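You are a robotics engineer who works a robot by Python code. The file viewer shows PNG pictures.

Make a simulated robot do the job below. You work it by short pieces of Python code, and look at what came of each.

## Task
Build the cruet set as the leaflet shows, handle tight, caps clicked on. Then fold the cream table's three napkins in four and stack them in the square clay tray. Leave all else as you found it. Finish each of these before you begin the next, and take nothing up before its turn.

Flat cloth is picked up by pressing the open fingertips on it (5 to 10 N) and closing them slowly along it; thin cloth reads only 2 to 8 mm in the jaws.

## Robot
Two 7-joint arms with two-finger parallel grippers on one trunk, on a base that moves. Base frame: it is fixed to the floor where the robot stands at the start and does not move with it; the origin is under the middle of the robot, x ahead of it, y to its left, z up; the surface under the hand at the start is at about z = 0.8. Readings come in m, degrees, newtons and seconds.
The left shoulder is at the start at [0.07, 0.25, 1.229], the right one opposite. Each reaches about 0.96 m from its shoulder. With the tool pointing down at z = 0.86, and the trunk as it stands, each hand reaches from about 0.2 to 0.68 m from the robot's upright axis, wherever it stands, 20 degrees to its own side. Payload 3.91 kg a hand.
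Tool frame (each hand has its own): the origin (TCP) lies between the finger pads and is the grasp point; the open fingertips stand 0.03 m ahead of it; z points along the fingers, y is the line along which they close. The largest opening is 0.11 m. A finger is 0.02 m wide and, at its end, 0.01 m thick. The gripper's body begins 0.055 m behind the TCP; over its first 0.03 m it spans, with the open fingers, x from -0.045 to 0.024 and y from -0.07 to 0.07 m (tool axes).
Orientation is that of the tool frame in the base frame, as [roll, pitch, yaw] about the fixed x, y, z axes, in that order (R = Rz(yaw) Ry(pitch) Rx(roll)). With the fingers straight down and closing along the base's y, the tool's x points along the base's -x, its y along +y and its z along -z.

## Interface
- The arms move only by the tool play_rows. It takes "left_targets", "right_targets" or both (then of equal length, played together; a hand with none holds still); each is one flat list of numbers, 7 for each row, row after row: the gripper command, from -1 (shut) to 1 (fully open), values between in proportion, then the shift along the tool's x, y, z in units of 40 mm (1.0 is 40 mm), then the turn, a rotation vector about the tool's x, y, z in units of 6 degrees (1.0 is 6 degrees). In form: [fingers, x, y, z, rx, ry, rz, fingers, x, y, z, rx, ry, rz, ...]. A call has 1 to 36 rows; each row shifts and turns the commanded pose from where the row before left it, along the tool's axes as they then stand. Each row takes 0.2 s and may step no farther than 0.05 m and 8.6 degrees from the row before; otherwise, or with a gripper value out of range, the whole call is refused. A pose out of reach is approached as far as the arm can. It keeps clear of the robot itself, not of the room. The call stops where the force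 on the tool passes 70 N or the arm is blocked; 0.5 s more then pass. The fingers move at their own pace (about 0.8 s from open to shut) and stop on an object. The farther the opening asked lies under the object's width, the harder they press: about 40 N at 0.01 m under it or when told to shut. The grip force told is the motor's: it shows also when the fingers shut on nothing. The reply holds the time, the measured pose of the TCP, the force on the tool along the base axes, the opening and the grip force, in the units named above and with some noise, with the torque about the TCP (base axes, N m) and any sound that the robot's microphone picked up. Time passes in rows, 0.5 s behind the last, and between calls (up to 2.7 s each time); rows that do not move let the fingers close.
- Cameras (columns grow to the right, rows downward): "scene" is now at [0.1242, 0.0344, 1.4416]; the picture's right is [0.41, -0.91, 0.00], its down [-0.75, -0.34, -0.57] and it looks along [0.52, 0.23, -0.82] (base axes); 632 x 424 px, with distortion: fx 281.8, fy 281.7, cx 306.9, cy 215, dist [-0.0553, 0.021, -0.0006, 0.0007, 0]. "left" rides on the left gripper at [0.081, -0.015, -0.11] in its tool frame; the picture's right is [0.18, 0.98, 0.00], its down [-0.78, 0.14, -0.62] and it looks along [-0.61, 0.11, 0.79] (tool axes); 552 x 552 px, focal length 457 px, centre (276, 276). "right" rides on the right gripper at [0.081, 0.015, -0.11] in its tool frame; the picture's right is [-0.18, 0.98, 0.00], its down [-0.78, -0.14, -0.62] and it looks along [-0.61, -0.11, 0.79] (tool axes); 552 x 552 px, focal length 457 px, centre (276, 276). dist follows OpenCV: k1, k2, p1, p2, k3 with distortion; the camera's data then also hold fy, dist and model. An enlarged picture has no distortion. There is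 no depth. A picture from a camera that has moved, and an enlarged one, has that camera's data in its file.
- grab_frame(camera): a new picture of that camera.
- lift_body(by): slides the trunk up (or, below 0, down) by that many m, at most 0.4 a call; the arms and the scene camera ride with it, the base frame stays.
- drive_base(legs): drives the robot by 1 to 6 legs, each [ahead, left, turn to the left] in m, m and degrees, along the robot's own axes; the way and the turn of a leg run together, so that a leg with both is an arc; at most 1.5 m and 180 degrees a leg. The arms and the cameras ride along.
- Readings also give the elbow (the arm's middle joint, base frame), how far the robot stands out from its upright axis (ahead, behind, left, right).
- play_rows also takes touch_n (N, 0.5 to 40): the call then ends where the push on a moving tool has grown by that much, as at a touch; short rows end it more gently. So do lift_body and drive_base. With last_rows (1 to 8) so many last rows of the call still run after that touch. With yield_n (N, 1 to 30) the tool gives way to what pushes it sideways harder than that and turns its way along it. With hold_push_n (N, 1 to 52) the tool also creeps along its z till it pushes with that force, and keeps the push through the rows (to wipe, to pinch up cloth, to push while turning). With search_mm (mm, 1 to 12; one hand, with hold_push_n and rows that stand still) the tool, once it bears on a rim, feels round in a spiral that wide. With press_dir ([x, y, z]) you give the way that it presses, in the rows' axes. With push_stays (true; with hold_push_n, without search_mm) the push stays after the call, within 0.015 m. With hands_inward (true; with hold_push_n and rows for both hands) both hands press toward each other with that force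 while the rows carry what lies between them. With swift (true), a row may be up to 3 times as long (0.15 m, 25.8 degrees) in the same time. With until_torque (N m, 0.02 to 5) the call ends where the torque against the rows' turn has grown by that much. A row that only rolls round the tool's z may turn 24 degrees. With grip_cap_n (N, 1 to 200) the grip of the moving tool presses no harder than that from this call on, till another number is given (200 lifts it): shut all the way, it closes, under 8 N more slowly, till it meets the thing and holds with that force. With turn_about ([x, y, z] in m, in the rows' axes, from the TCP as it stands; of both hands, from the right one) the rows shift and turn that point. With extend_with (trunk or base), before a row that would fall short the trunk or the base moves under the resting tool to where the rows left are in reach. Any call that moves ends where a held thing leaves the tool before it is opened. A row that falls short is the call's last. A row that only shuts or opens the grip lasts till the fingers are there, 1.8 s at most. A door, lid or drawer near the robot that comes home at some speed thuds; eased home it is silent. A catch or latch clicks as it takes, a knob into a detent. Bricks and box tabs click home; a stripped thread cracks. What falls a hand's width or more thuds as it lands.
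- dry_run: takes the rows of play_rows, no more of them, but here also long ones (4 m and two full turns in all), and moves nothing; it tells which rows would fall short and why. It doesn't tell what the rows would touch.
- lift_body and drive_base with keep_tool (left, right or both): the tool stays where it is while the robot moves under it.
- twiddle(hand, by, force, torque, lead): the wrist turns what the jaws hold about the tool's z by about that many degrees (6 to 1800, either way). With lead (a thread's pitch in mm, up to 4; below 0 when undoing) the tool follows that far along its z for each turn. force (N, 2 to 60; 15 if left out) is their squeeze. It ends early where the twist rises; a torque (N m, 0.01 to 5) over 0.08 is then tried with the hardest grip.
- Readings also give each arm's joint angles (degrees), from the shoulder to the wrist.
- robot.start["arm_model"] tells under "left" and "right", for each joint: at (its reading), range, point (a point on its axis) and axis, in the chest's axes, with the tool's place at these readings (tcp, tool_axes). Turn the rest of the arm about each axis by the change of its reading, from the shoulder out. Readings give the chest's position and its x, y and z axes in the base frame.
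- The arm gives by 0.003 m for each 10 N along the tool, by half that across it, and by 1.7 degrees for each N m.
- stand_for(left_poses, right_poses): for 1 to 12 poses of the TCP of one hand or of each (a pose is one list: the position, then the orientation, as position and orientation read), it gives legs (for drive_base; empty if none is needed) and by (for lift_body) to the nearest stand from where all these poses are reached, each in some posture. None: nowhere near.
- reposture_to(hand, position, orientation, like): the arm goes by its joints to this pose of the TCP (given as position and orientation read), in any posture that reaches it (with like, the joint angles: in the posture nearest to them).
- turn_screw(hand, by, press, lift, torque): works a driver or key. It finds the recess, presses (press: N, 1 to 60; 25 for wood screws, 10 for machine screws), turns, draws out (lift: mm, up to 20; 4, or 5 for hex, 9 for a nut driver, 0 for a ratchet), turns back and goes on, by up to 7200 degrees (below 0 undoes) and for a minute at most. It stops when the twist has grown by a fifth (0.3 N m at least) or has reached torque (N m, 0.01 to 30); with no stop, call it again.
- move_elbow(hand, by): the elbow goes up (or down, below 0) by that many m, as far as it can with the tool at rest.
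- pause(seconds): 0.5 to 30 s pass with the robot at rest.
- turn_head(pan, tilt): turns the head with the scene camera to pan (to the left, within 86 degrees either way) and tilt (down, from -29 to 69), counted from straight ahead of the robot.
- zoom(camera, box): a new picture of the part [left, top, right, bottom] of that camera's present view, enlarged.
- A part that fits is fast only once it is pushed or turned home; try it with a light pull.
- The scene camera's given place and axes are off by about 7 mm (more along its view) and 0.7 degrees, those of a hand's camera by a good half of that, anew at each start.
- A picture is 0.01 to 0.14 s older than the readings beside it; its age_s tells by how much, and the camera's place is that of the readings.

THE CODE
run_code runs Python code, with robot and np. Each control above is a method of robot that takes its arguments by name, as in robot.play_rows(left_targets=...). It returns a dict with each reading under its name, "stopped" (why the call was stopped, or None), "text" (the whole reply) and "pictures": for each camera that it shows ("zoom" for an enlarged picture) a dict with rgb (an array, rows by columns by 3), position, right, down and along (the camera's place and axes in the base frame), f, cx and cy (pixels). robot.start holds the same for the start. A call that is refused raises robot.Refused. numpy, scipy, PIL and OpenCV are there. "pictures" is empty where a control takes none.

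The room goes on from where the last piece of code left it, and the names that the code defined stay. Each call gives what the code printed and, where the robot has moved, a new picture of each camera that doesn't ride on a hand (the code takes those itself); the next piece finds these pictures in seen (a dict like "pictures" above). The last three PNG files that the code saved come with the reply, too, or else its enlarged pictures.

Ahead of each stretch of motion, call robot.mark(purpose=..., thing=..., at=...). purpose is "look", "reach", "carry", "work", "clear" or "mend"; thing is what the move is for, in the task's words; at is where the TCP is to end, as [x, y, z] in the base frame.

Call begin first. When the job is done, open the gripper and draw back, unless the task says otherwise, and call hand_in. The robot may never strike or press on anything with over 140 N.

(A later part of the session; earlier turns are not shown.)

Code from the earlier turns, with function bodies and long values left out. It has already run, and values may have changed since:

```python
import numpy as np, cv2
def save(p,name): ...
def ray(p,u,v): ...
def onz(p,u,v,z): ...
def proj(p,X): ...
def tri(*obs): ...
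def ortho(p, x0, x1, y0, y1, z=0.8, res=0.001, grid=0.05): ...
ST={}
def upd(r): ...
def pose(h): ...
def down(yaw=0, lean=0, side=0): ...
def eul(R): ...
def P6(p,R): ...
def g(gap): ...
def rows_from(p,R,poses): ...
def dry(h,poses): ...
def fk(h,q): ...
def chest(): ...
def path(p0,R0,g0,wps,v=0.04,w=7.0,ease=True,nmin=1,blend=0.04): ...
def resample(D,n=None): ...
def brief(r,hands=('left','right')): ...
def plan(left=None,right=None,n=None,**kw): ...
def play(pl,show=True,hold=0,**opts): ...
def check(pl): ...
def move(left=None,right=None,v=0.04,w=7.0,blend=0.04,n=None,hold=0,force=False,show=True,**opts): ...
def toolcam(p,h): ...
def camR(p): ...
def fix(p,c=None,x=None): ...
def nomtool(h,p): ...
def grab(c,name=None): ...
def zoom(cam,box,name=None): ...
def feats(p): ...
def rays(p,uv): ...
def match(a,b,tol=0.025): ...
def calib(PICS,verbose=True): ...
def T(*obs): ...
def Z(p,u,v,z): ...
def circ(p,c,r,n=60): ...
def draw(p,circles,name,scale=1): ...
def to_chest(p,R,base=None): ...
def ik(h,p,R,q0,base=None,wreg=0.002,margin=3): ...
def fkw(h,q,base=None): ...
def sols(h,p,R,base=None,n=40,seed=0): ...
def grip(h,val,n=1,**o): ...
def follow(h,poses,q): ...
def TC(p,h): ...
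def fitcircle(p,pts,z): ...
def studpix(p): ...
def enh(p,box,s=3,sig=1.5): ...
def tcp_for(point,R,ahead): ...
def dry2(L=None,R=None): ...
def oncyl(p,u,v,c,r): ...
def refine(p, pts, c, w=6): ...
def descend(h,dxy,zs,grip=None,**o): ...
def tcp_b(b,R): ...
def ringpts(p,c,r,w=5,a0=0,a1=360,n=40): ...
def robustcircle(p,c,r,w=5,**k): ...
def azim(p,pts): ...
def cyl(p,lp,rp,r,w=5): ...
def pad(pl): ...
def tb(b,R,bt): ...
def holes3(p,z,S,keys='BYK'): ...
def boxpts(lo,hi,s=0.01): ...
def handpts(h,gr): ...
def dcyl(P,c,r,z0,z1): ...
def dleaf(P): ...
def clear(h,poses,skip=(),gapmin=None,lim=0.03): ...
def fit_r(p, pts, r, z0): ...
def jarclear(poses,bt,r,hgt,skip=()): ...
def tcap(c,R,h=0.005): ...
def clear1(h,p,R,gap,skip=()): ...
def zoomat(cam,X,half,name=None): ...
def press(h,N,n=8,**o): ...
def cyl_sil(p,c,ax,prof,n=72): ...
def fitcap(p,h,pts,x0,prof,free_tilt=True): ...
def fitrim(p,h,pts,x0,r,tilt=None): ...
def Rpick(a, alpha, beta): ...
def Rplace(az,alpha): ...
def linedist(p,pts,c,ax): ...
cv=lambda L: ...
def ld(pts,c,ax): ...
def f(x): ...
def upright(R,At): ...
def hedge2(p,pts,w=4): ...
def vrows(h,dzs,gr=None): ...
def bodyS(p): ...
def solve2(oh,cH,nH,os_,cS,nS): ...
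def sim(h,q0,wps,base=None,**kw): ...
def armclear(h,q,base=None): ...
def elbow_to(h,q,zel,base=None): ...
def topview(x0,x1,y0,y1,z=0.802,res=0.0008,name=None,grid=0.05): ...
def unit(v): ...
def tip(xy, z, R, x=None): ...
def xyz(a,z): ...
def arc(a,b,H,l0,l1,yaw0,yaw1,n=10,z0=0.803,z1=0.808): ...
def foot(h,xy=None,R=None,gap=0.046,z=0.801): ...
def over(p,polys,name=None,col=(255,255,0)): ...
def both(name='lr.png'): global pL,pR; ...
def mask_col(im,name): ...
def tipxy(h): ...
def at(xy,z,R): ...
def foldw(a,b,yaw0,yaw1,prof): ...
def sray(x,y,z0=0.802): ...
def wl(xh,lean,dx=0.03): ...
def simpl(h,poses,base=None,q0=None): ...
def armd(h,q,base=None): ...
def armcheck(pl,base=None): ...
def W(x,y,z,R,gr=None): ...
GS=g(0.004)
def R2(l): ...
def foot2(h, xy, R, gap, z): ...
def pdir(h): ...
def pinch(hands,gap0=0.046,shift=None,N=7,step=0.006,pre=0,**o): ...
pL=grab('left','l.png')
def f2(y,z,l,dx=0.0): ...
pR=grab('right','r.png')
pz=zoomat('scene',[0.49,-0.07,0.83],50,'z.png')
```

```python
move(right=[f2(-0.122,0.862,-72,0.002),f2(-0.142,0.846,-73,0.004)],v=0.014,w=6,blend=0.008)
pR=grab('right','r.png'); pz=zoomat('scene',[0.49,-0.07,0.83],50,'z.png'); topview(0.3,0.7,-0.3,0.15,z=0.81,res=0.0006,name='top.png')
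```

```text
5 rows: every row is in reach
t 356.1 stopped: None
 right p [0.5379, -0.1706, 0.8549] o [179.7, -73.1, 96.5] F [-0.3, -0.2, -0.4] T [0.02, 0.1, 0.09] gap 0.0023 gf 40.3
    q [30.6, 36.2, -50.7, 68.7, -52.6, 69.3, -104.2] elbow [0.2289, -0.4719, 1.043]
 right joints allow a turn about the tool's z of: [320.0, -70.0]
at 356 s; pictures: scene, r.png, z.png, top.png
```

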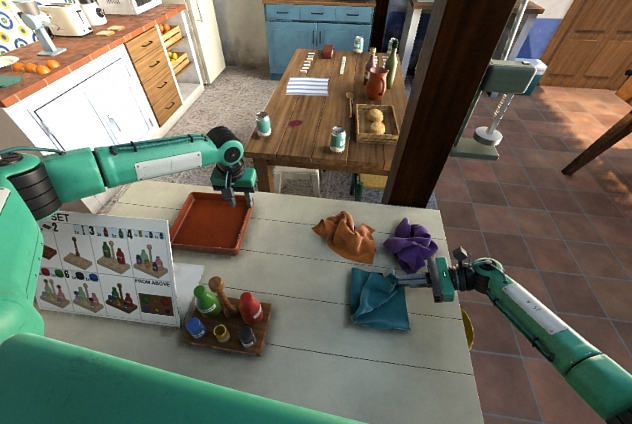

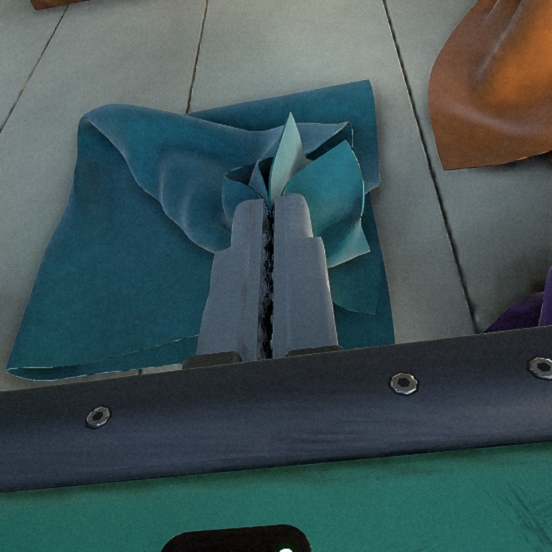

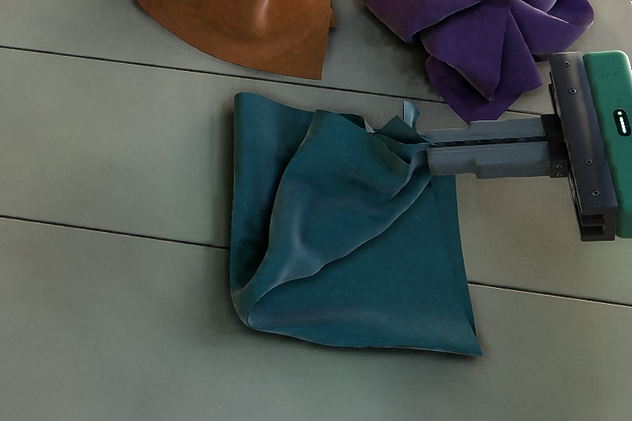

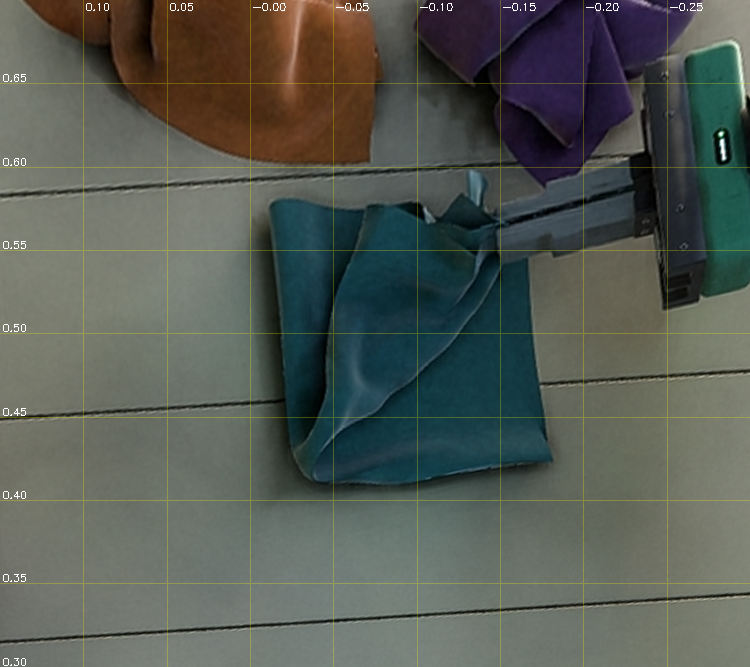

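```python
plR=plan(right=[f2(-0.10,0.875,-70,0.0),f2(-0.02,0.935,-62,-0.003)],v=0.022,blend=0.015)
plL=plan(left=[W(0.50,0.15,0.99,down(-80,10),g(0.05))],v=0.03,w=8,blend=0.02)
pl=pad({**plL,**plR})
clear('left',pl['left'],skip=('table',),lim=0.05); armcheck(pl)
if check(pl):
    robot.mark(purpose='mend',thing='teal napkin, flopped wing',at=[float(a) for a in pl['left'][-1][0]])
    play(pl); both(); pz=zoomat('scene',[0.49,-0.01,0.87],50,'z.png')
```

```text
left clearances: {}
left leaflet 0.155 (row 0) cruet 0.234 (row 10) err 0.00 end q [ 79.  45. -95. 112.  80. -72. -12.] elbow [0.34 0.52 1.27]
right leaflet 0.647 (row 10) cruet 0.464 (row 10) err 0.00 end q [ 40.  36. -61.  92. -71.  53. -71.] elbow [ 0.27 -0.47  1.07]
13 rows: every row is in reach
t 359.7 stopped: None
 left p [0.4991, 0.1549, 1.0186] o [179.6, 9.8, 100.3] F [0.7, 0.5, 0.8] T [-0.06, 0.09, -0.01] gap 0.0487 gf 0.0
    q [79.3, 45.0, -94.6, 113.0, 79.4, -72.0, -10.9] elbow [0.339, 0.521, 1.2651]
 right p [0.5177, -0.0468, 0.9487] o [179.9, -62.1, 96.0] F [-0.3, -0.4, -0.6] T [0.06, 0.08, 0.08] gap 0.0023 gf 40.0
    q [40.1, 36.7, -61.2, 92.9, -71.4, 52.3, -71.4] elbow [0.2691, -0.473, 1.075]
 left joints allow a turn about the tool's z of: [160.0, -180.0]
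 right joints allow a turn about the tool's z of: [320.0, -100.0]
at 360 s; pictures: scene, lr.png, z.png
```

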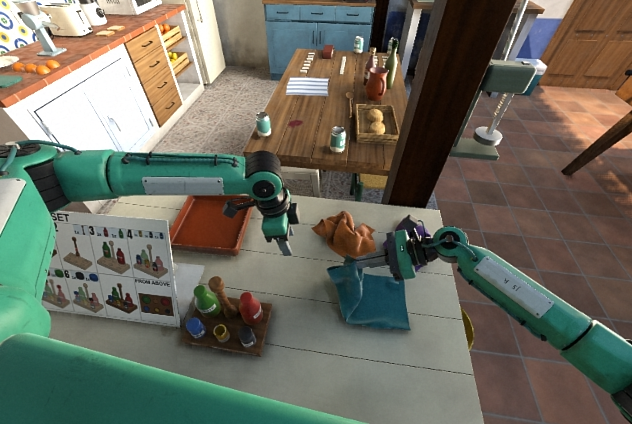

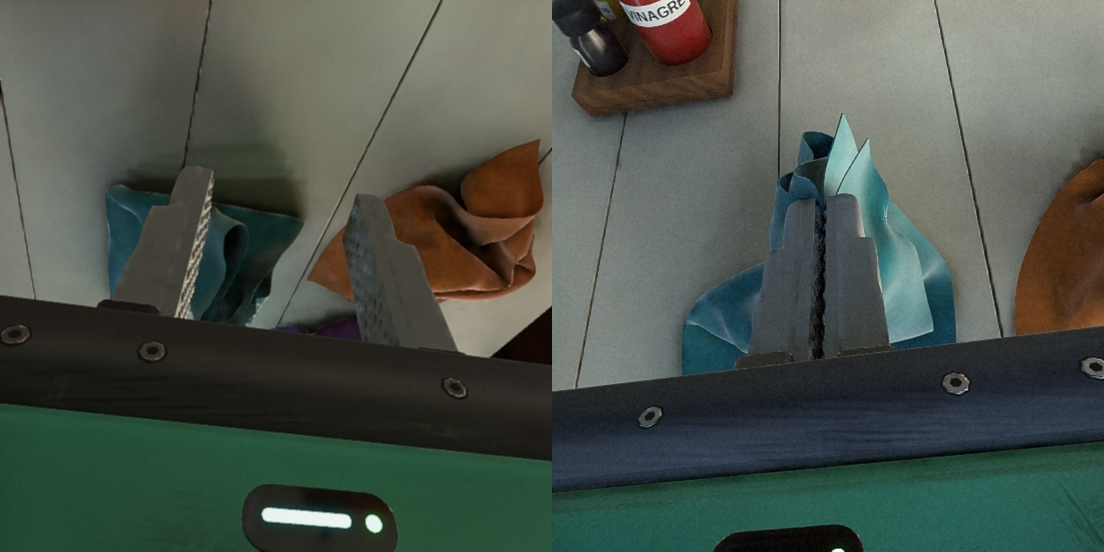

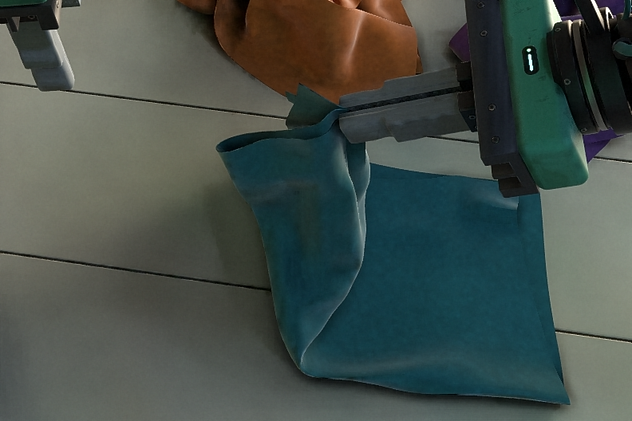

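```python
z1=zoom('left',[90,130,330,370],'z1.png'); z2=zoom('right',[190,90,370,270],'z2.png')
print(T((pz,217,148),(pR,259,132)),T((pz,217,148),(pL,240,225)))
for zz in (0.90,0.91,0.92,0.93): print(zz,Z(pz,217,148,zz),Z(pz,270,137,zz),Z(pz,320,130,zz))
print(tipxy('right'))
```

```text
(array([0.5013, 0.0544, 0.8982]), [0.0017, 0.0017]) (array([0.5057, 0.0553, 0.8954]), [0.0011, 0.0011])
0.9 [0.5017 0.0554 0.9   ] [0.5166 0.0238 0.9   ] [ 0.5285 -0.0066  0.9   ]
0.91 [0.4957 0.0548 0.91  ] [0.5104 0.0237 0.91  ] [ 0.522  -0.0062  0.91  ]
0.92 [0.4897 0.0543 0.92  ] [0.5042 0.0237 0.92  ] [ 0.5156 -0.0058  0.92  ]
0.93 [0.4837 0.0537 0.93  ] [0.498  0.0236 0.93  ] [ 0.5092 -0.0055  0.93  ]
[ 0.515  -0.0204  0.9347]
at 360 s; pictures: z1.png, z2.png
```

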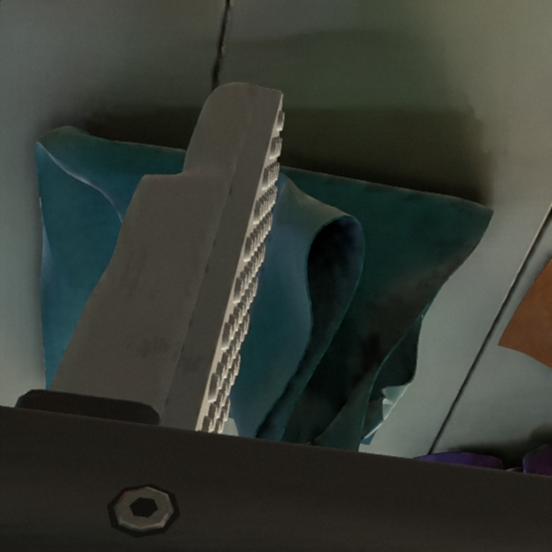

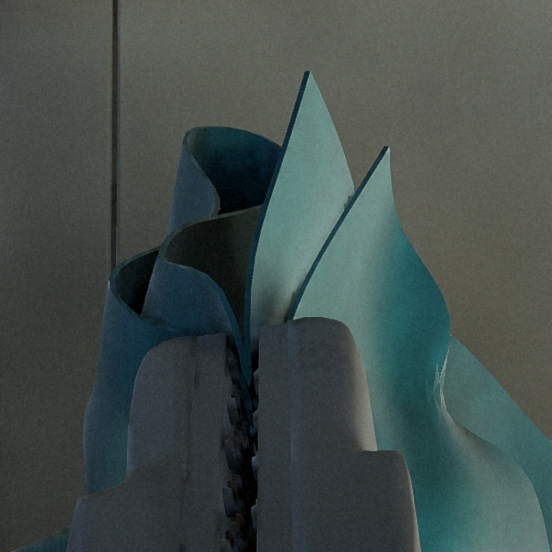

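```python
RG=down(-90,48); fdir=RG.apply([0,0,1]); tc=np.array([0.500,0.033,0.889])
def WT(t,R,gr=None): return (np.array(t)-R.apply([0,0,0.03]),R,gr)
pl=plan(left=[WT(tc-0.05*fdir,RG,g(0.045)),WT(tc-0.012*fdir,RG,g(0.045))],v=0.025,w=7,blend=0.012)
clear('left',pl['left'],skip=(),lim=0.06); armcheck(pl)
if check(pl):
    robot.mark(purpose='mend',thing='teal napkin, wing corner',at=[float(a) for a in WT(tc,RG)[0]])
    play(pl); both(); pz=zoomat('scene',[0.49,-0.01,0.87],50,'z.png')
```

```text
left clearances: {}
left leaflet 0.101 (row 7) cruet 0.099 (row 8) err 0.00 end q [ 55.  42. -86.  99.  99. -38. -53.] elbow [0.3  0.5  1.15]
9 rows: every row is in reach
t 362.1 stopped: None
 left p [0.5005, 0.0643, 0.9175] o [-179.8, 48.2, 90.0] F [0.7, 0.8, 0.5] T [-0.03, 0.08, -0.07] gap 0.0455 gf 0.1
    q [56.3, 42.1, -87.1, 99.3, 99.4, -37.2, -52.7] elbow [0.3059, 0.505, 1.1511]
 left joints allow a turn about the tool's z of: [120.0, -270.0]
at 362 s; pictures: scene, lr.png, z.png
```

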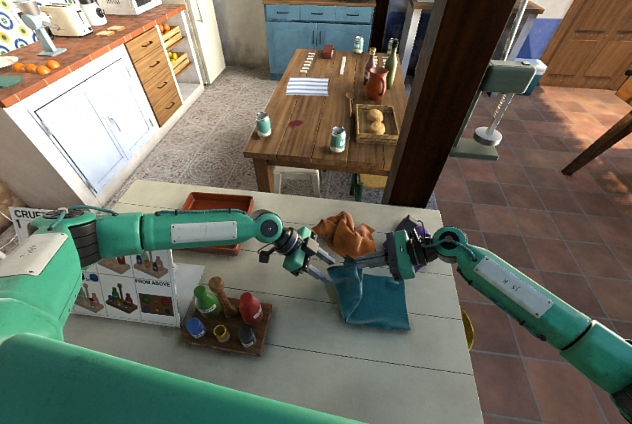

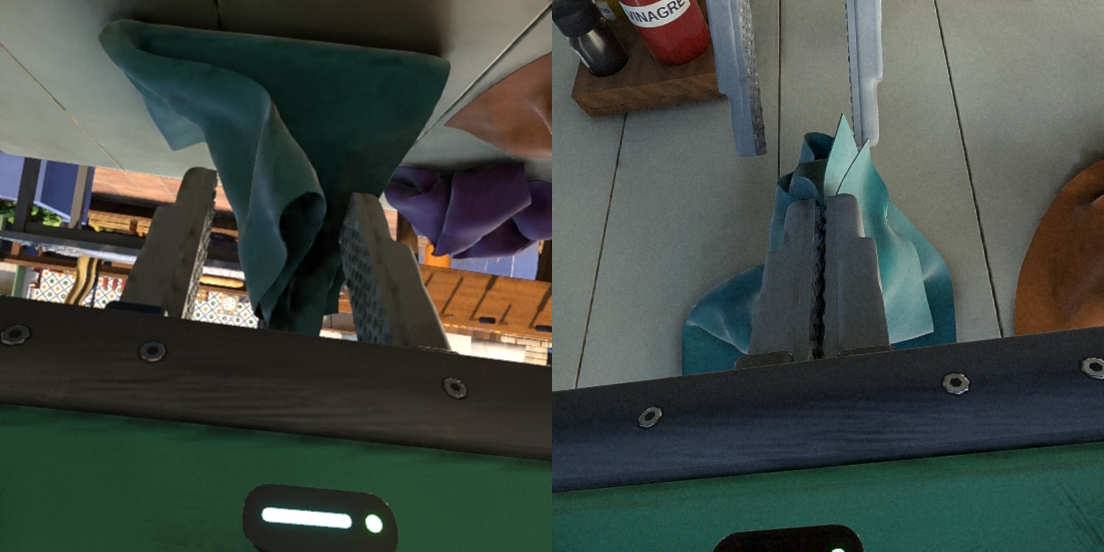

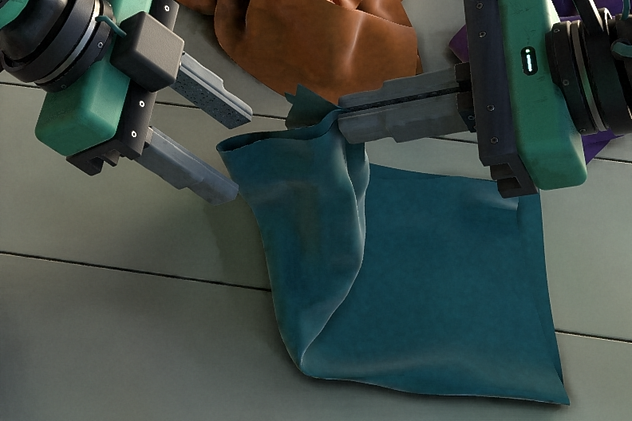

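```python
play({'left':[WT(tc-0.005*fdir,RG,g(0.04)),WT(tc,RG,g(0.028)),WT(tc,RG,g(0.012)),WT(tc,RG,-1)]},hold=1)
print(ST['left_finger_gap'])
if ST['left_finger_gap']>0.001:
    pl=plan(left=[WT((0.468,0.024,0.903),down(-45,35,-5),-1),WT((0.444,-0.018,0.915),down(2,22,-12),-1)],v=0.02,w=7,blend=0.01)
    clear('left',pl['left'],skip=(),lim=0.06); armcheck(pl)
    if check(pl):
        play(pl)
both(); pz=zoomat('scene',[0.49,-0.01,0.87],50,'z.png')
```

```text
t 368.6 stopped: None
 left p [0.5001, 0.0554, 0.9087] o [179.9, 48.1, 89.7] F [0.6, 0.9, 0.7] T [-0.04, 0.07, -0.06] gap 0.0026 gf 5.2
    q [55.7, 40.7, -87.4, 98.3, 98.3, -36.5, -52.3] elbow [0.3091, 0.4981, 1.145]
 left joints allow a turn about the tool's z of: [120.0, -270.0]
0.0026
left clearances: {('cam', 'rneck'): (0.016, 3), ('cam', 'rcone'): (0.035, 2), ('cam', 'rbody'): (0.039, 2)}
left leaflet 0.106 (row 0) cruet 0.064 (row 14) err 0.00 end q [ 36.  20. -69. 117.  23. -92.  80.] elbow [0.28 0.37 1.02]
15 rows: every row is in reach
t 372.1 stopped: None
 left p [0.4322, -0.0134, 0.9429] o [-167.3, 21.7, -173.1] F [0.7, 0.6, 0.4] T [-0.07, 0.08, -0.03] gap 0.0026 gf 4.8
    q [40.3, 21.0, -73.5, 117.2, 24.8, -91.1, 84.5] elbow [0.298, 0.377, 1.035]
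 left joints allow a turn about the tool's z of: [330.0, -140.0]
at 372 s; pictures: scene, lr.png, z.png
```

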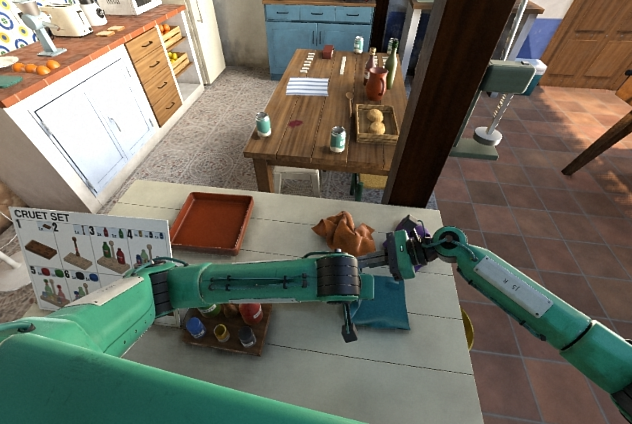

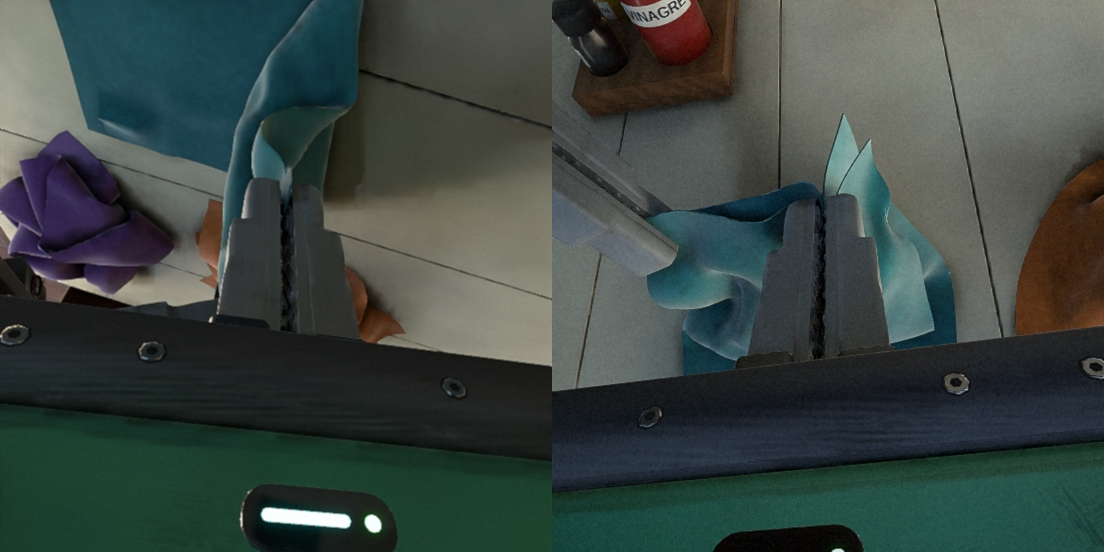

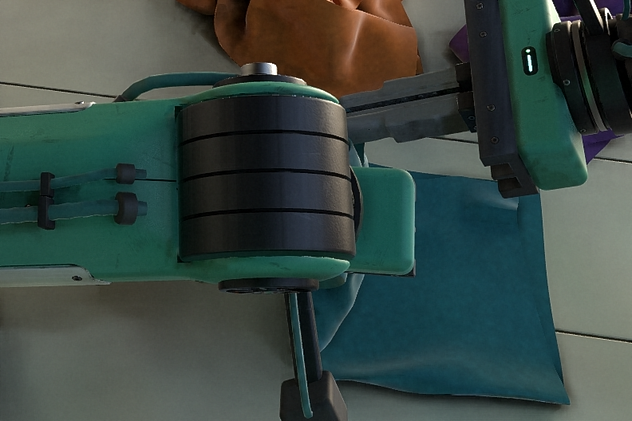

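```python
q=np.array(ST['left_joint angles']); print(armd('left',q))
for ze in(1.1,1.18,1.25):
    q2=elbow_to('left',q,ze); print(ze,np.round(q2),np.round(fkw('left',q2)[0][3],3),armd('left',q2))
robot.mark(purpose='mend',thing='left elbow away from the cruet set',at=ST['left_position'])
r=upd(robot.move_elbow(hand='left',by=0.16)); brief(r); print(armd('left',ST['left_joint angles']))
pz=zoomat('scene',[0.35,0.28,0.88],50,'z.png')
```

```text
(np.float64(0.13828864320760256), np.float64(0.066116802474831))
1.1 [ 53.  23. -87. 117.  31. -85.  96.] [0.351 0.388 1.1  ] (np.float64(0.12392495503821084), np.float64(0.10435772605008098))
1.18 [  68.   22. -103.  117.   37.  -76.  109.] [0.399 0.38  1.18 ] (np.float64(0.14704578370536106), np.float64(0.15816354502145283))
1.25 [  80.   18. -115.  117.   41.  -68.  119.] [0.427 0.356 1.25 ] (np.float64(0.20986345965577183), np.float64(0.20097951621214669))
t 373.8 stopped: None
 left p [0.4325, -0.0132, 0.9429] o [-167.3, 21.4, -173.0] F [0.7, 0.5, 0.8] T [-0.05, 0.07, -0.03] gap 0.0026 gf 5.0
    q [71.0, 21.4, -105.2, 117.1, 38.6, -74.5, 110.9] elbow [0.405, 0.3802, 1.194]
 right p [0.5176, -0.0463, 0.9487] o [179.8, -62.1, 96.1] F [-0.5, -0.5, -0.7] T [0.06, 0.09, 0.1] gap 0.0023 gf 39.9
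    q [40.1, 36.7, -61.2, 92.9, -71.4, 52.3, -71.4] elbow [0.2691, -0.473, 1.075]
(np.float64(0.15751144070356166), np.float64(0.16705203446764935))
at 374 s; pictures: scene, z.png
```

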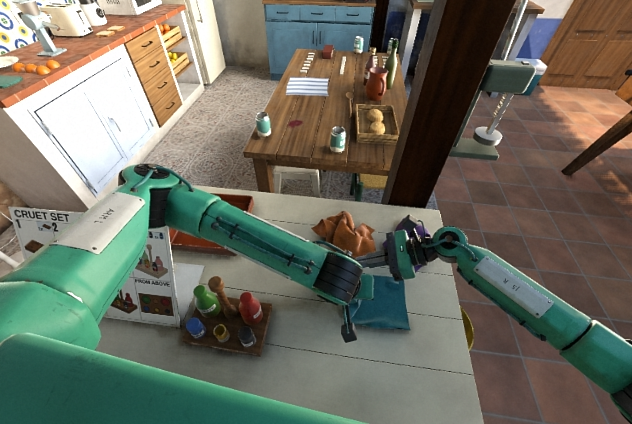

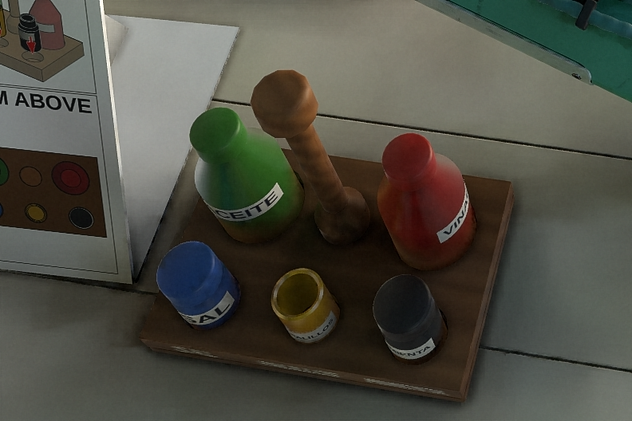

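```python
def safe(pl,hmin=0.02,lmin=0.095,cmin=0.082,skip=('table',)):
    ok=True
    for h in pl:
        c=clear(h,pl[h],skip=skip,lim=0.035); o=simpl(h,pl[h]); d=np.array([armd(h,q) for q,e in o])
        print('  arm: leaflet %.3f (row %d) cruet %.3f (row %d) err %.2f'%(d[:,0].min(),d[:,0].argmin(),d[:,1].min(),d[:,1].argmin(),max(e for q,e in o)),'end q',np.round(o[-1][0]),'elbow',np.round(fkw(h,o[-1][0])[0][3],2))
        ok&=c>=hmin and d[:,0].min()>=lmin and d[:,1].min()>=cmin
    ok=bool(check(pl) and ok); print('SAFE' if ok else 'NOT SAFE'); return ok
def fl(a): return [float(x) for x in a]
pl=plan(left=[WT((0.443,-0.045,0.912),down(4,22,-10),-1),WT((0.446,-0.105,0.873),down(5,22,-8),-1),WT((0.449,-0.148,0.842),down(5,22,-6),-1)],
        right=[f2(-0.04,0.925,-65,-0.002),f2(-0.102,0.876,-71,0.0),f2(-0.14,0.847,-73,0.002)],v=0.018,blend=0.01)
if safe(pl):
    robot.mark(purpose='work',thing='teal napkin, second fold',at=fl(pl['right'][-1][0]))
    play(pl); both(); pz=zoomat('scene',[0.49,-0.08,0.83],50,'z.png')
```

```text
left clearances: {}
  arm: leaflet 0.158 (row 0) cruet 0.155 (row 9) err 0.00 end q [  64.   -1. -107.   91.   40.  -77.  111.] elbow [0.41 0.22 1.14]
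right clearances: {}
  arm: leaflet 0.655 (row 0) cruet 0.471 (row 0) err 0.00 end q [  30.   36.  -50.   69.  -53.   69. -103.] elbow [ 0.23 -0.47  1.04]
10 rows: every row is in reach
SAFE
t 376.3 stopped: None
 left p [0.4385, -0.1466, 0.8693] o [-173.4, 22.1, -172.3] F [5.3, 1.4, 1.0] T [-0.07, -0.01, -0.02] gap 0.0026 gf 5.2
    q [64.6, -1.6, -107.0, 91.3, 39.6, -77.3, 112.0] elbow [0.4059, 0.2222, 1.1449]
 right p [0.5335, -0.1692, 0.855] o [-179.5, -73.1, 95.8] F [-5.1, -1.0, -0.9] T [0.01, 0.09, 0.25] gap 0.0023 gf 40.4
    q [30.1, 36.4, -50.4, 69.9, -53.1, 68.9, -103.4] elbow [0.2249, -0.4731, 1.0411]
 left joints allow a turn about the tool's z of: [310.0, -100.0]
 right joints allow a turn about the tool's z of: [320.0, -70.0]
at 376 s; pictures: scene, lr.png, z.png
```

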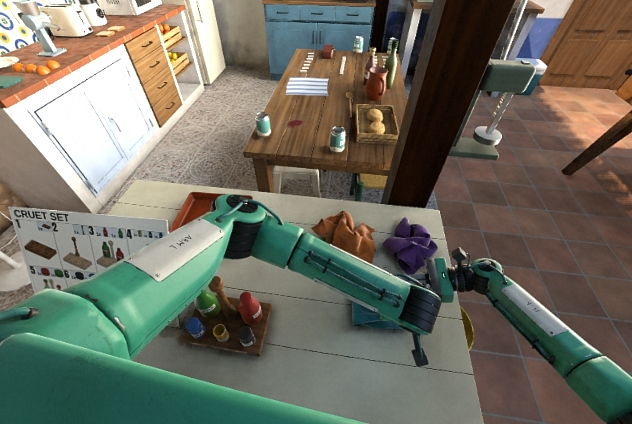

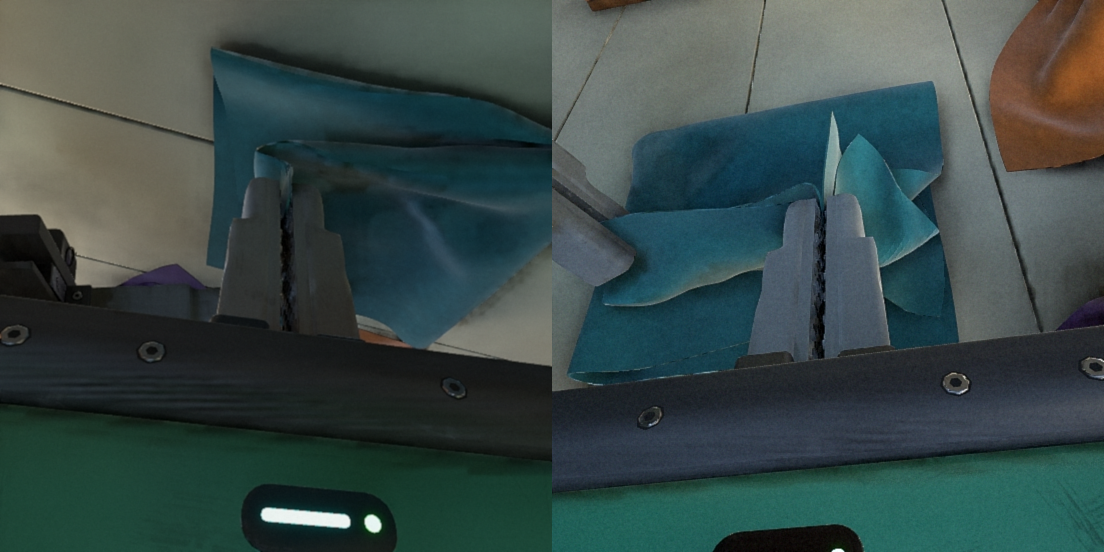

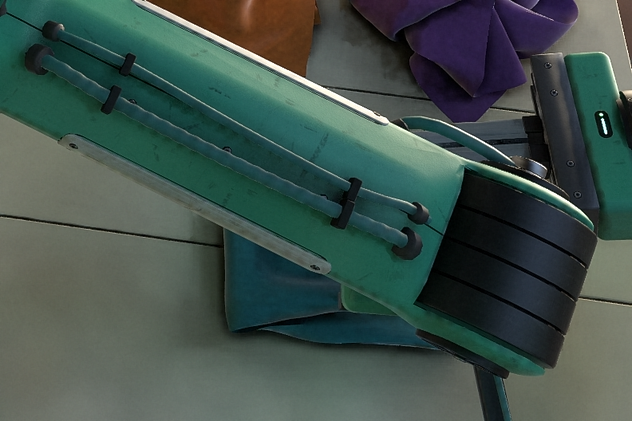

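```python
p,R=pose('right'); fz=R.apply([0,0,1])
ps=[(p+[0.001,-0.003,-0.002],R,g(0.012)),(p+[0.003,-0.010,-0.004],R,g(0.026)),(p+[0.005,-0.022,-0.003],R,g(0.036))]
ps+=resample(path(ps[-1][0],R,g(0.036),[(p-0.05*fz+[0.005,0,0.005],R,g(0.036)),(p+[0.03,-0.12,0.085],down(-84,-55),g(0.036))],v=0.03,blend=0.015))
pl={'right':ps}
if safe(pl):
    robot.mark(purpose='clear',thing='teal napkin',at=fl(ps[-1][0]))
    play(pl); both(); print(ST['left_wrist_force'])
```

```text
right clearances: {}
  arm: leaflet 0.792 (row 0) cruet 0.580 (row 0) err 0.00 end q [ 40.  50. -52.  78. -62.  73. -91.] elbow [ 0.23 -0.55  1.12]
9 rows: every row is in reach
SAFE
t 379.3 stopped: None
 right p [0.565, -0.2878, 0.9416] o [179.9, -54.8, 96.0] F [-0.1, -0.3, -0.5] T [0.05, 0.08, 0.1] gap 0.0357 gf 0.1
    q [40.7, 50.9, -53.3, 78.3, -61.3, 72.4, -90.5] elbow [0.2299, -0.5492, 1.1289]
 right joints allow a turn about the tool's z of: [300.0, -80.0]
[0.5, 0.7, 0.4]
at 379 s; pictures: scene, lr.png
```

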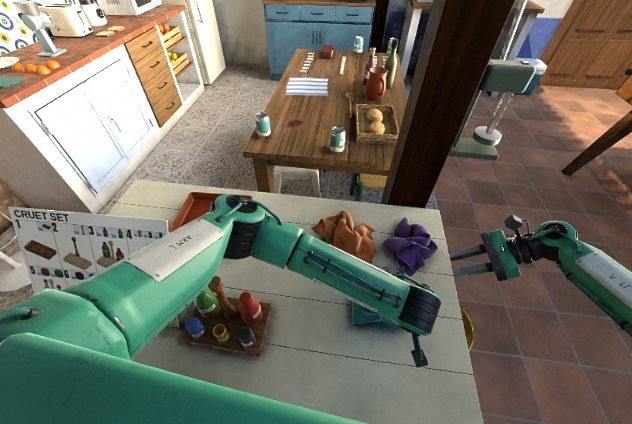

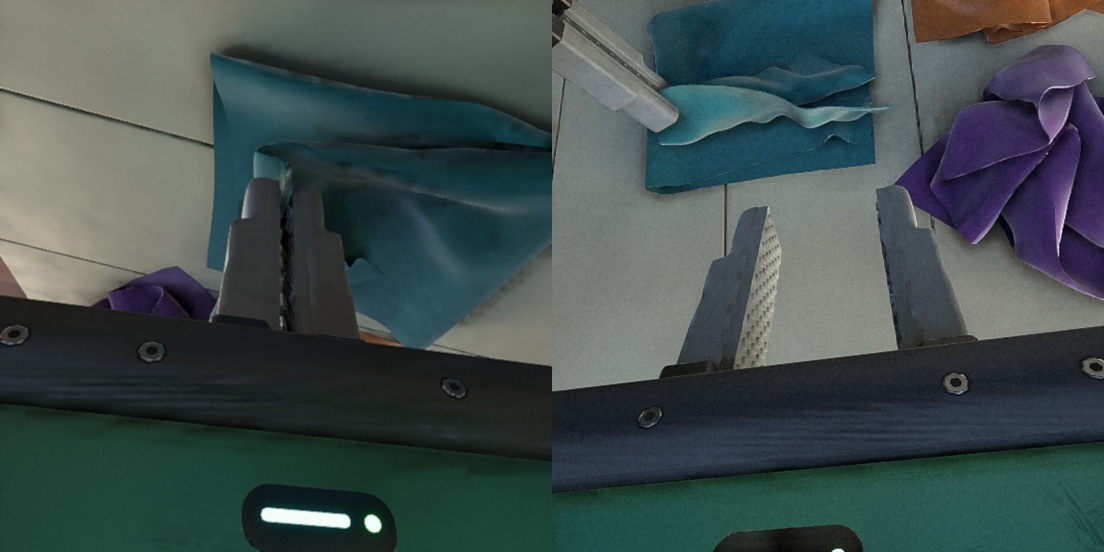

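```python
z2=zoom('right',[70,0,350,280],'z2.png'); z1=zoom('left',[190,30,552,392],'z1.png')
im=ortho(fix(z2),0.40,0.62,-0.22,0.0,0.815,0.0003,0.02); save(im,'o.png')
```

```text
at 379 s; pictures: z2.png, z1.png, o.png
```

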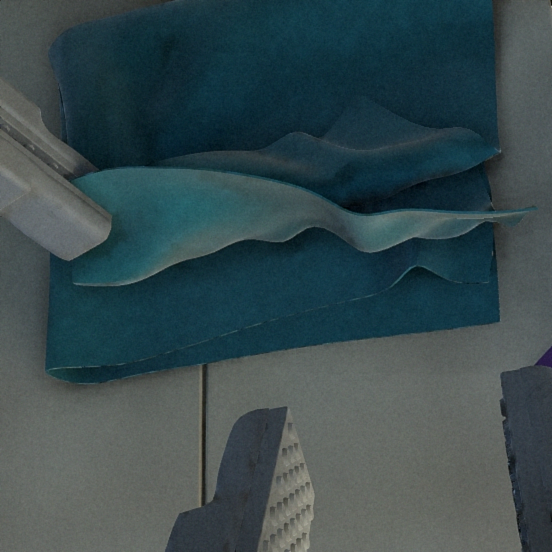

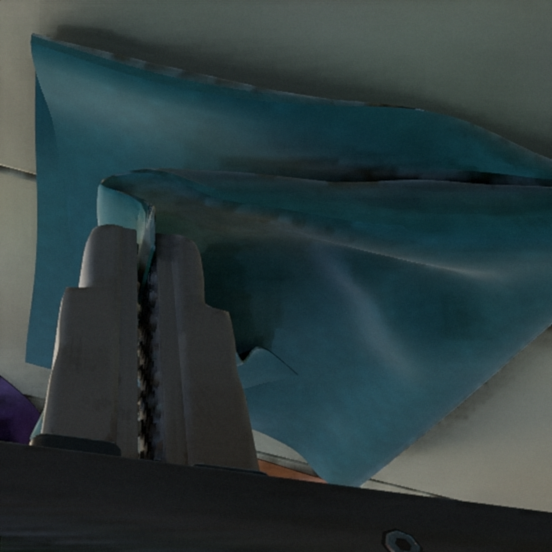

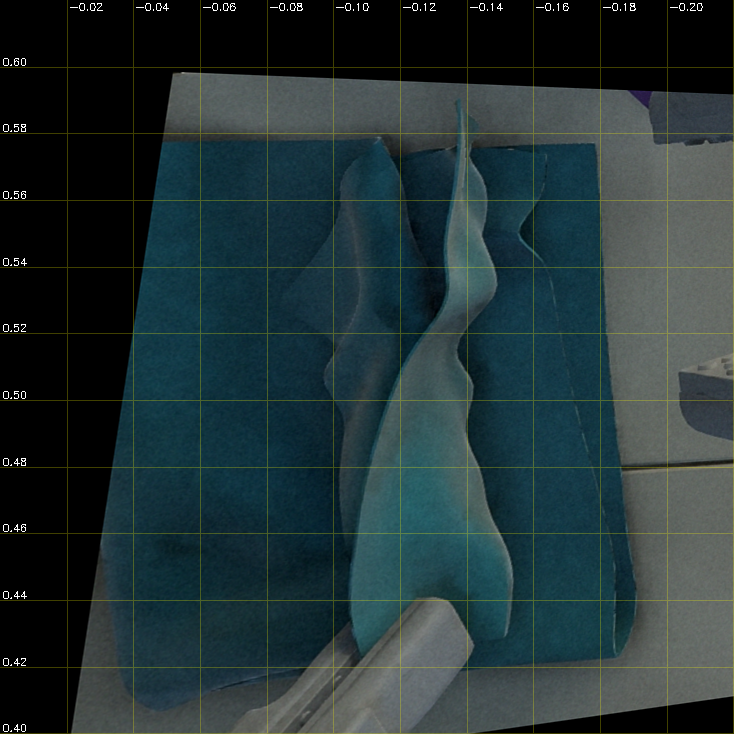

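```python
ps=[WT((0.448,-0.154,0.836),down(5,21,-1),-1),WT((0.446,-0.160,0.830),down(5,20,4),-1),WT((0.446,-0.168,0.828),down(5,19,6),g(0.02)),WT((0.445,-0.180,0.826),down(5,18,6),g(0.04)),WT((0.445,-0.192,0.822),down(5,17,6),g(0.046)),WT((0.445,-0.203,0.822),down(5,16,6),g(0.046))]
ps+=resample(path(ps[-1][0],ps[-1][1],g(0.046),[WT((0.452,-0.205,0.86),down(5,14,2),g(0.046)),WT((0.54,-0.04,0.90),down(5,5,-22),GS)],v=0.035,blend=0.015))
pl={'left':ps}
if safe(pl):
    robot.mark(purpose='work',thing='teal napkin, second fold',at=fl(ps[5][0]))
    play(pl); both(); pz=zoomat('scene',[0.5,-0.1,0.82],40,'z.png'); z2=zoom('right',[70,0,350,280],'z2.png')
```

```text
left clearances: {}
  arm: leaflet 0.137 (row 13) cruet 0.154 (row 13) err 0.00 end q [ 65.  23. -90.  94.  66. -59.  79.] elbow [0.39 0.38 1.16]
14 rows: every row is in reach
SAFE
t 383.0 stopped: None
 left p [0.5365, -0.0298, 0.9291] o [-158.0, 4.6, -173.2] F [0.4, 0.7, 0.6] T [-0.07, 0.07, -0.03] gap 0.0041 gf 0.1
    q [65.8, 22.5, -90.9, 94.7, 65.6, -59.5, 80.2] elbow [0.392, 0.386, 1.166]
 left joints allow a turn about the tool's z of: [260.0, -130.0]
at 383 s; pictures: scene, lr.png, z.png, z2.png
```

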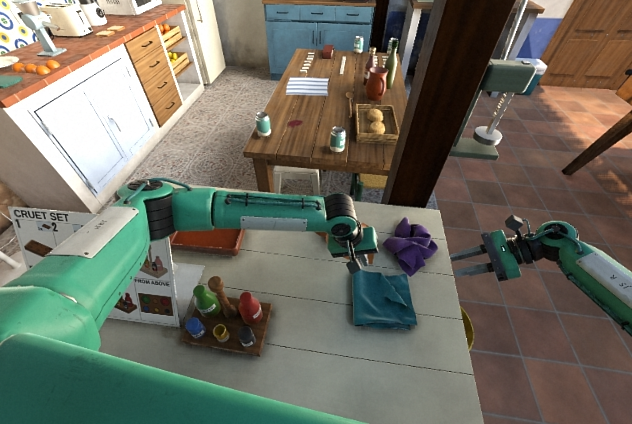

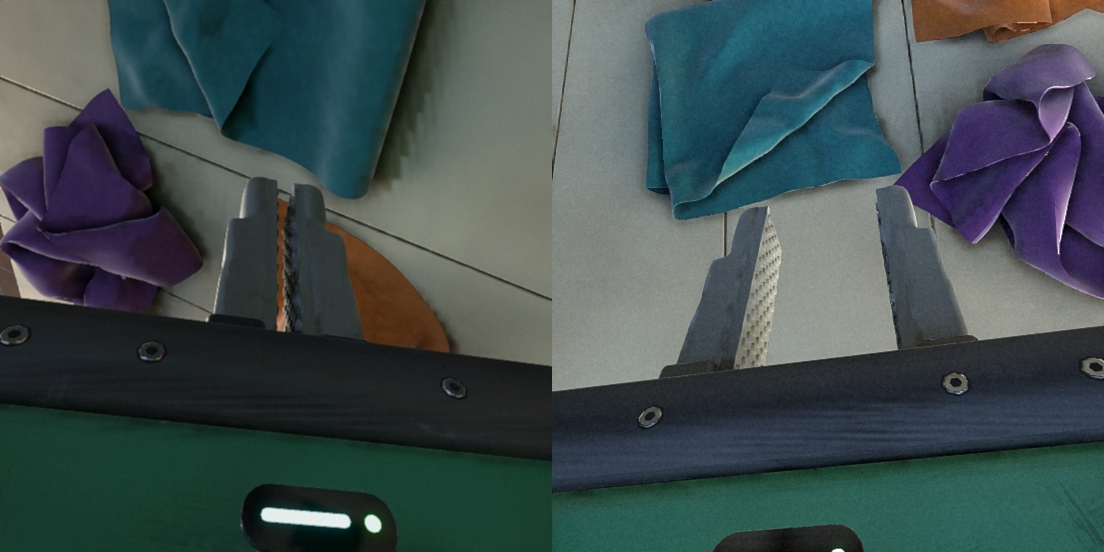

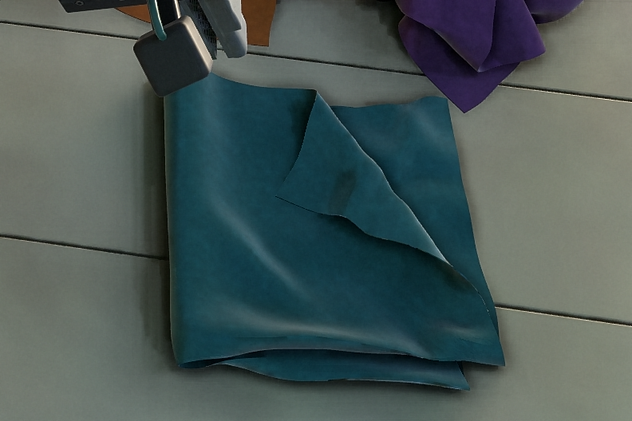

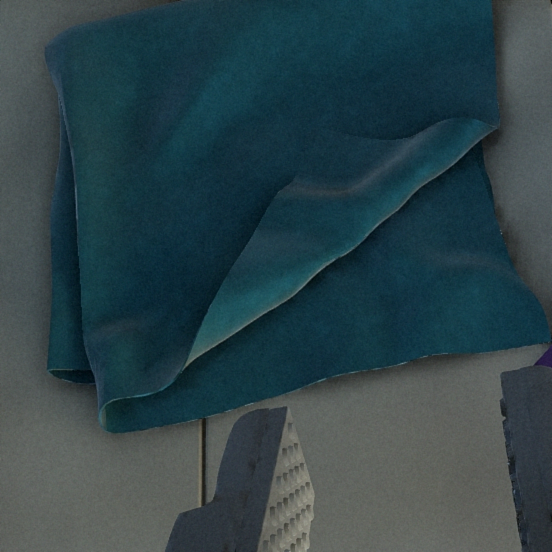

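```python
print('corner',T((pz,276,196),(z2,320,127)))
print('hinge far',T((pz,317,90),(z2,499,127)),T((pz,317,90),(pL,221,137)))
print('edge mid',T((pz,345,216),(z2,290,186)))
print('hinge near',T((pz,455,268),(z2,190,362)))
print('top NR',T((pz,505,365),(z2,103,425)),'bottom NR',T((pz,470,389),(z2,50,373)))
print('inner FR',T((pz,447,97),(z2,550,344)), 'fold far',T((pz,165,97),(pL,362,195)))
z1=zoom('left',[80,0,400,320],'z1.png')
topview(0.38,0.65,-0.25,0.05,z=0.812,res=0.0004,name='top.png',grid=0.02)
```

```text
corner (array([ 0.5124, -0.0836,  0.801 ]), [0.0003, 0.0003])
hinge far (array([ 0.5784, -0.101 ,  0.811 ]), [0.0002, 0.0002]) (array([ 0.5678, -0.0984,  0.828 ]), [0.0003, 0.0003])
edge mid (array([ 0.5042, -0.1182,  0.8115]), [0.0011, 0.0011])
hinge near (array([ 0.4789, -0.1799,  0.8152]), [0.0071, 0.0071])
top NR (array([ 0.4415, -0.2015,  0.8056]), [0.0008, 0.0008]) bottom NR (array([ 0.4231, -0.1829,  0.8109]), [0.0012, 0.0012])
inner FR (array([ 0.5946, -0.1777,  0.7994]), [0.0021, 0.0021]) fold far (array([ 0.9215, -0.041 ,  0.2061]), [0.0043, 0.0043])
at 383 s; pictures: z1.png, top.png
```

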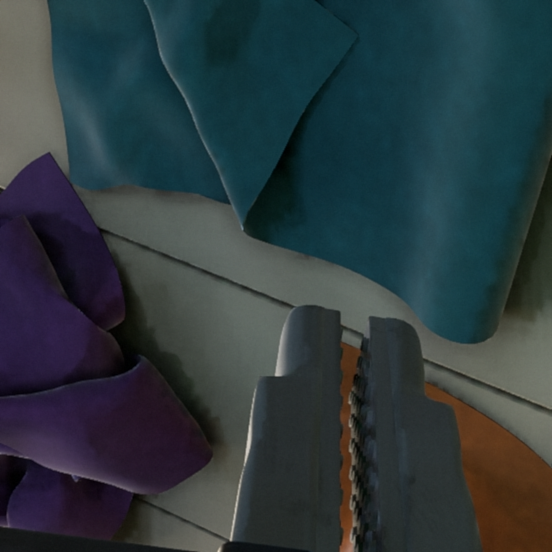

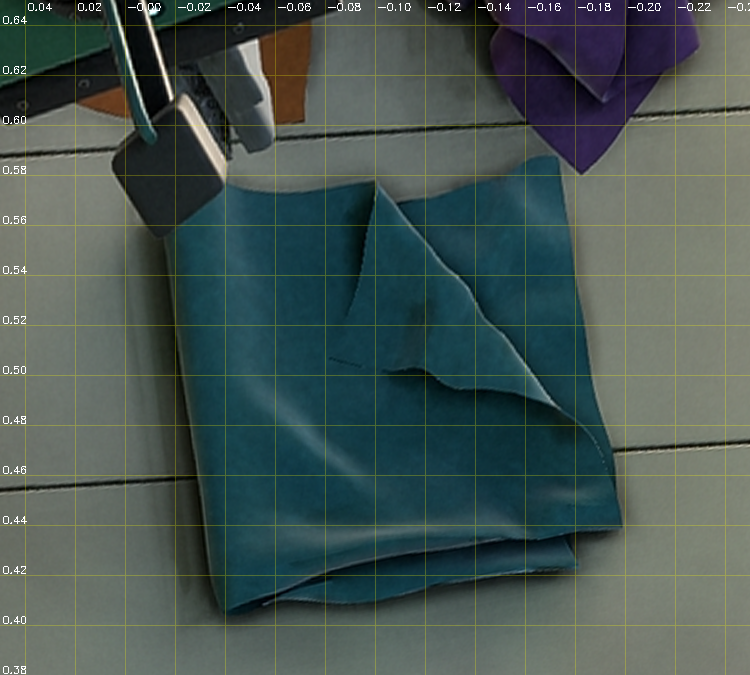

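```python
def curve_tri(pa,pts,pb,cur):
    cur=np.array(cur,float); t=np.linspace(0,len(cur)-1,200); C=np.c_[np.interp(t,range(len(cur)),cur[:,0]),np.interp(t,range(len(cur)),cur[:,1])]
    for a in pts:
        zs=np.linspace(0.795,0.9,211); X=np.array([Z(pa,*a,z) for z in zs]); uv=proj(fix(pb),X); d=np.linalg.norm(uv[:,None]-C[None],axis=2).min(1); i=d.argmin(); print(a,np.round(X[i],4),round(d[i],1))
print(T((pz,276,196),(z1,357,37)))
curve_tri(pz,[(290,172),(301,150),(307,122),(317,90)],z1,[(357,37),(330,72),(305,105),(288,140),(275,170),(243,230)])
curve_tri(z1,[(357,37),(305,105),(275,170),(243,230)],z2,[(320,127),(370,138),(410,135),(445,122),(470,118),(499,127)])
```

```text
(array([ 0.5089, -0.0834,  0.8102]), [0.0015, 0.0015])
(290, 172) [ 0.5197 -0.0878  0.8175] 0.2
(301, 150) [ 0.5331 -0.0927  0.8195] 0.3
(307, 122) [ 0.5473 -0.0941  0.826 ] 0.5
(317, 90) [ 0.5653 -0.0978  0.8315] 3.2
(357, 37) [ 0.5118 -0.0868  0.8035] 3.2
(305, 105) [ 0.5331 -0.0962  0.8065] 0.5
(275, 170) [ 0.5527 -0.0993  0.8115] 0.3
(243, 230) [ 0.5724 -0.1034  0.8175] 0.4
at 383 s; pictures: none, as the robot has not moved
```

```python
def WF(pt,R,gap,side=1): return (np.array(pt)-R.apply([0,side*gap/2,0.03]),R,g(gap))
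RS=down(8,3,-35)
pl=plan(left=[WF((0.545,-0.062,0.84),RS,0.045),WF((0.545,-0.082,0.8115),RS,0.045),WF((0.546,-0.108,0.811),RS,0.045),WF((0.545,-0.130,0.824),down(12,3,-32),0.045)],v=0.016,w=6,blend=0.005)
if safe(pl):
    robot.mark(purpose='mend',thing='teal napkin, dog-ear',at=fl(pl['left'][-1][0]))
    play(pl); both()
```

```text
left clearances: {}
  arm: leaflet 0.124 (row 3) cruet 0.084 (row 6) err 0.00 end q [ 57.  10. -89.  79.  59. -47.  84.] elbow [0.38 0.3  1.1 ]
11 rows: every row is in reach
SAFE
t 385.6 stopped: None
 left p [0.545, -0.1334, 0.8602] o [-148.0, 2.5, -166.5] F [0.6, 0.9, 0.8] T [-0.06, 0.09, -0.04] gap 0.0452 gf 0.0
    q [57.0, 10.0, -89.8, 78.8, 59.2, -46.5, 84.3] elbow [0.3811, 0.3019, 1.106]
 left joints allow a turn about the tool's z of: [290.0, -120.0]
at 386 s; pictures: scene, lr.png
```

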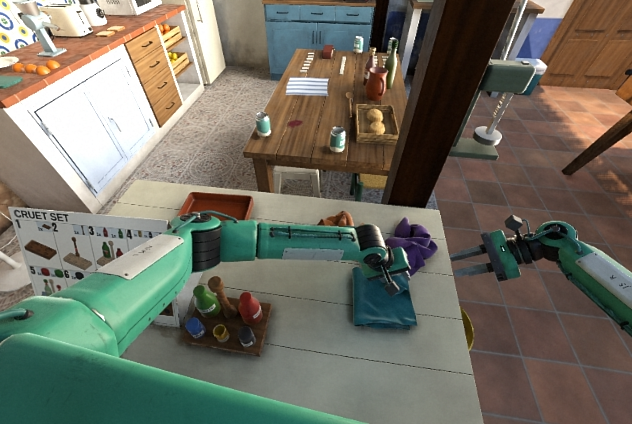

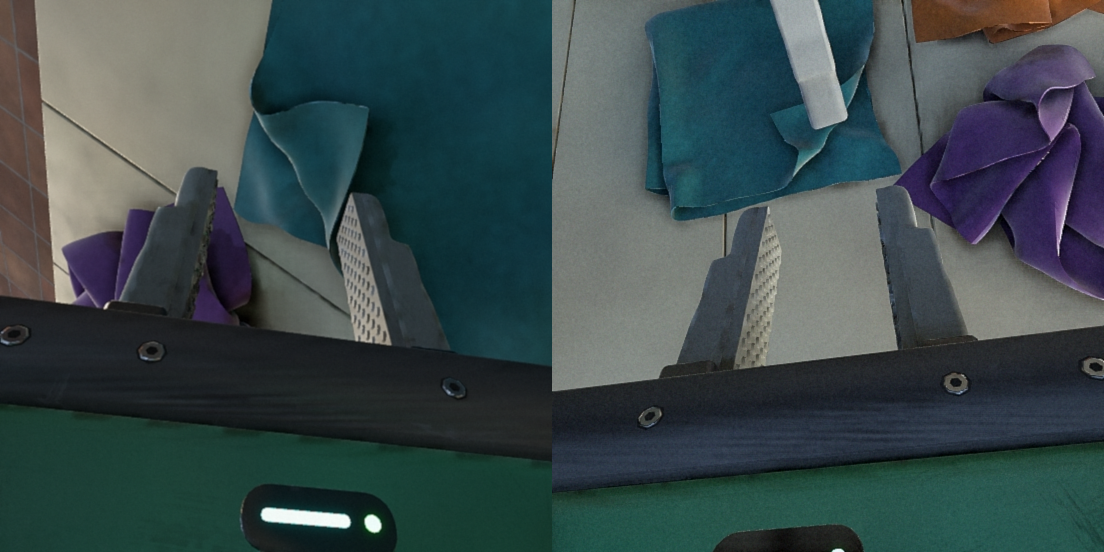

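```python
pl=plan(left=[WF((0.546,-0.158,0.823),down(15,3,-24),0.045),WF((0.560,-0.186,0.819),down(18,3,-14),0.045)],v=0.014,w=6,blend=0.005)
if safe(pl):
    play(pl); both()
```

```text
left clearances: {}
  arm: leaflet 0.171 (row 0) cruet 0.105 (row 0) err 0.00 end q [ 61.  -9. -92.  56.  62. -62.  88.] elbow [0.39 0.17 1.13]
6 rows: every row is in reach
SAFE
t 387.9 stopped: None
 left p [0.5621, -0.1996, 0.854] o [-166.2, 3.2, -161.3] F [0.4, 0.6, 0.6] T [-0.07, 0.07, 0.0] gap 0.0452 gf 0.0
    q [60.8, -8.6, -91.5, 57.4, 60.4, -63.4, 88.7] elbow [0.39, 0.1719, 1.1301]
 left joints allow a turn about the tool's z of: [260.0, -100.0]
at 388 s; pictures: scene, lr.png
```

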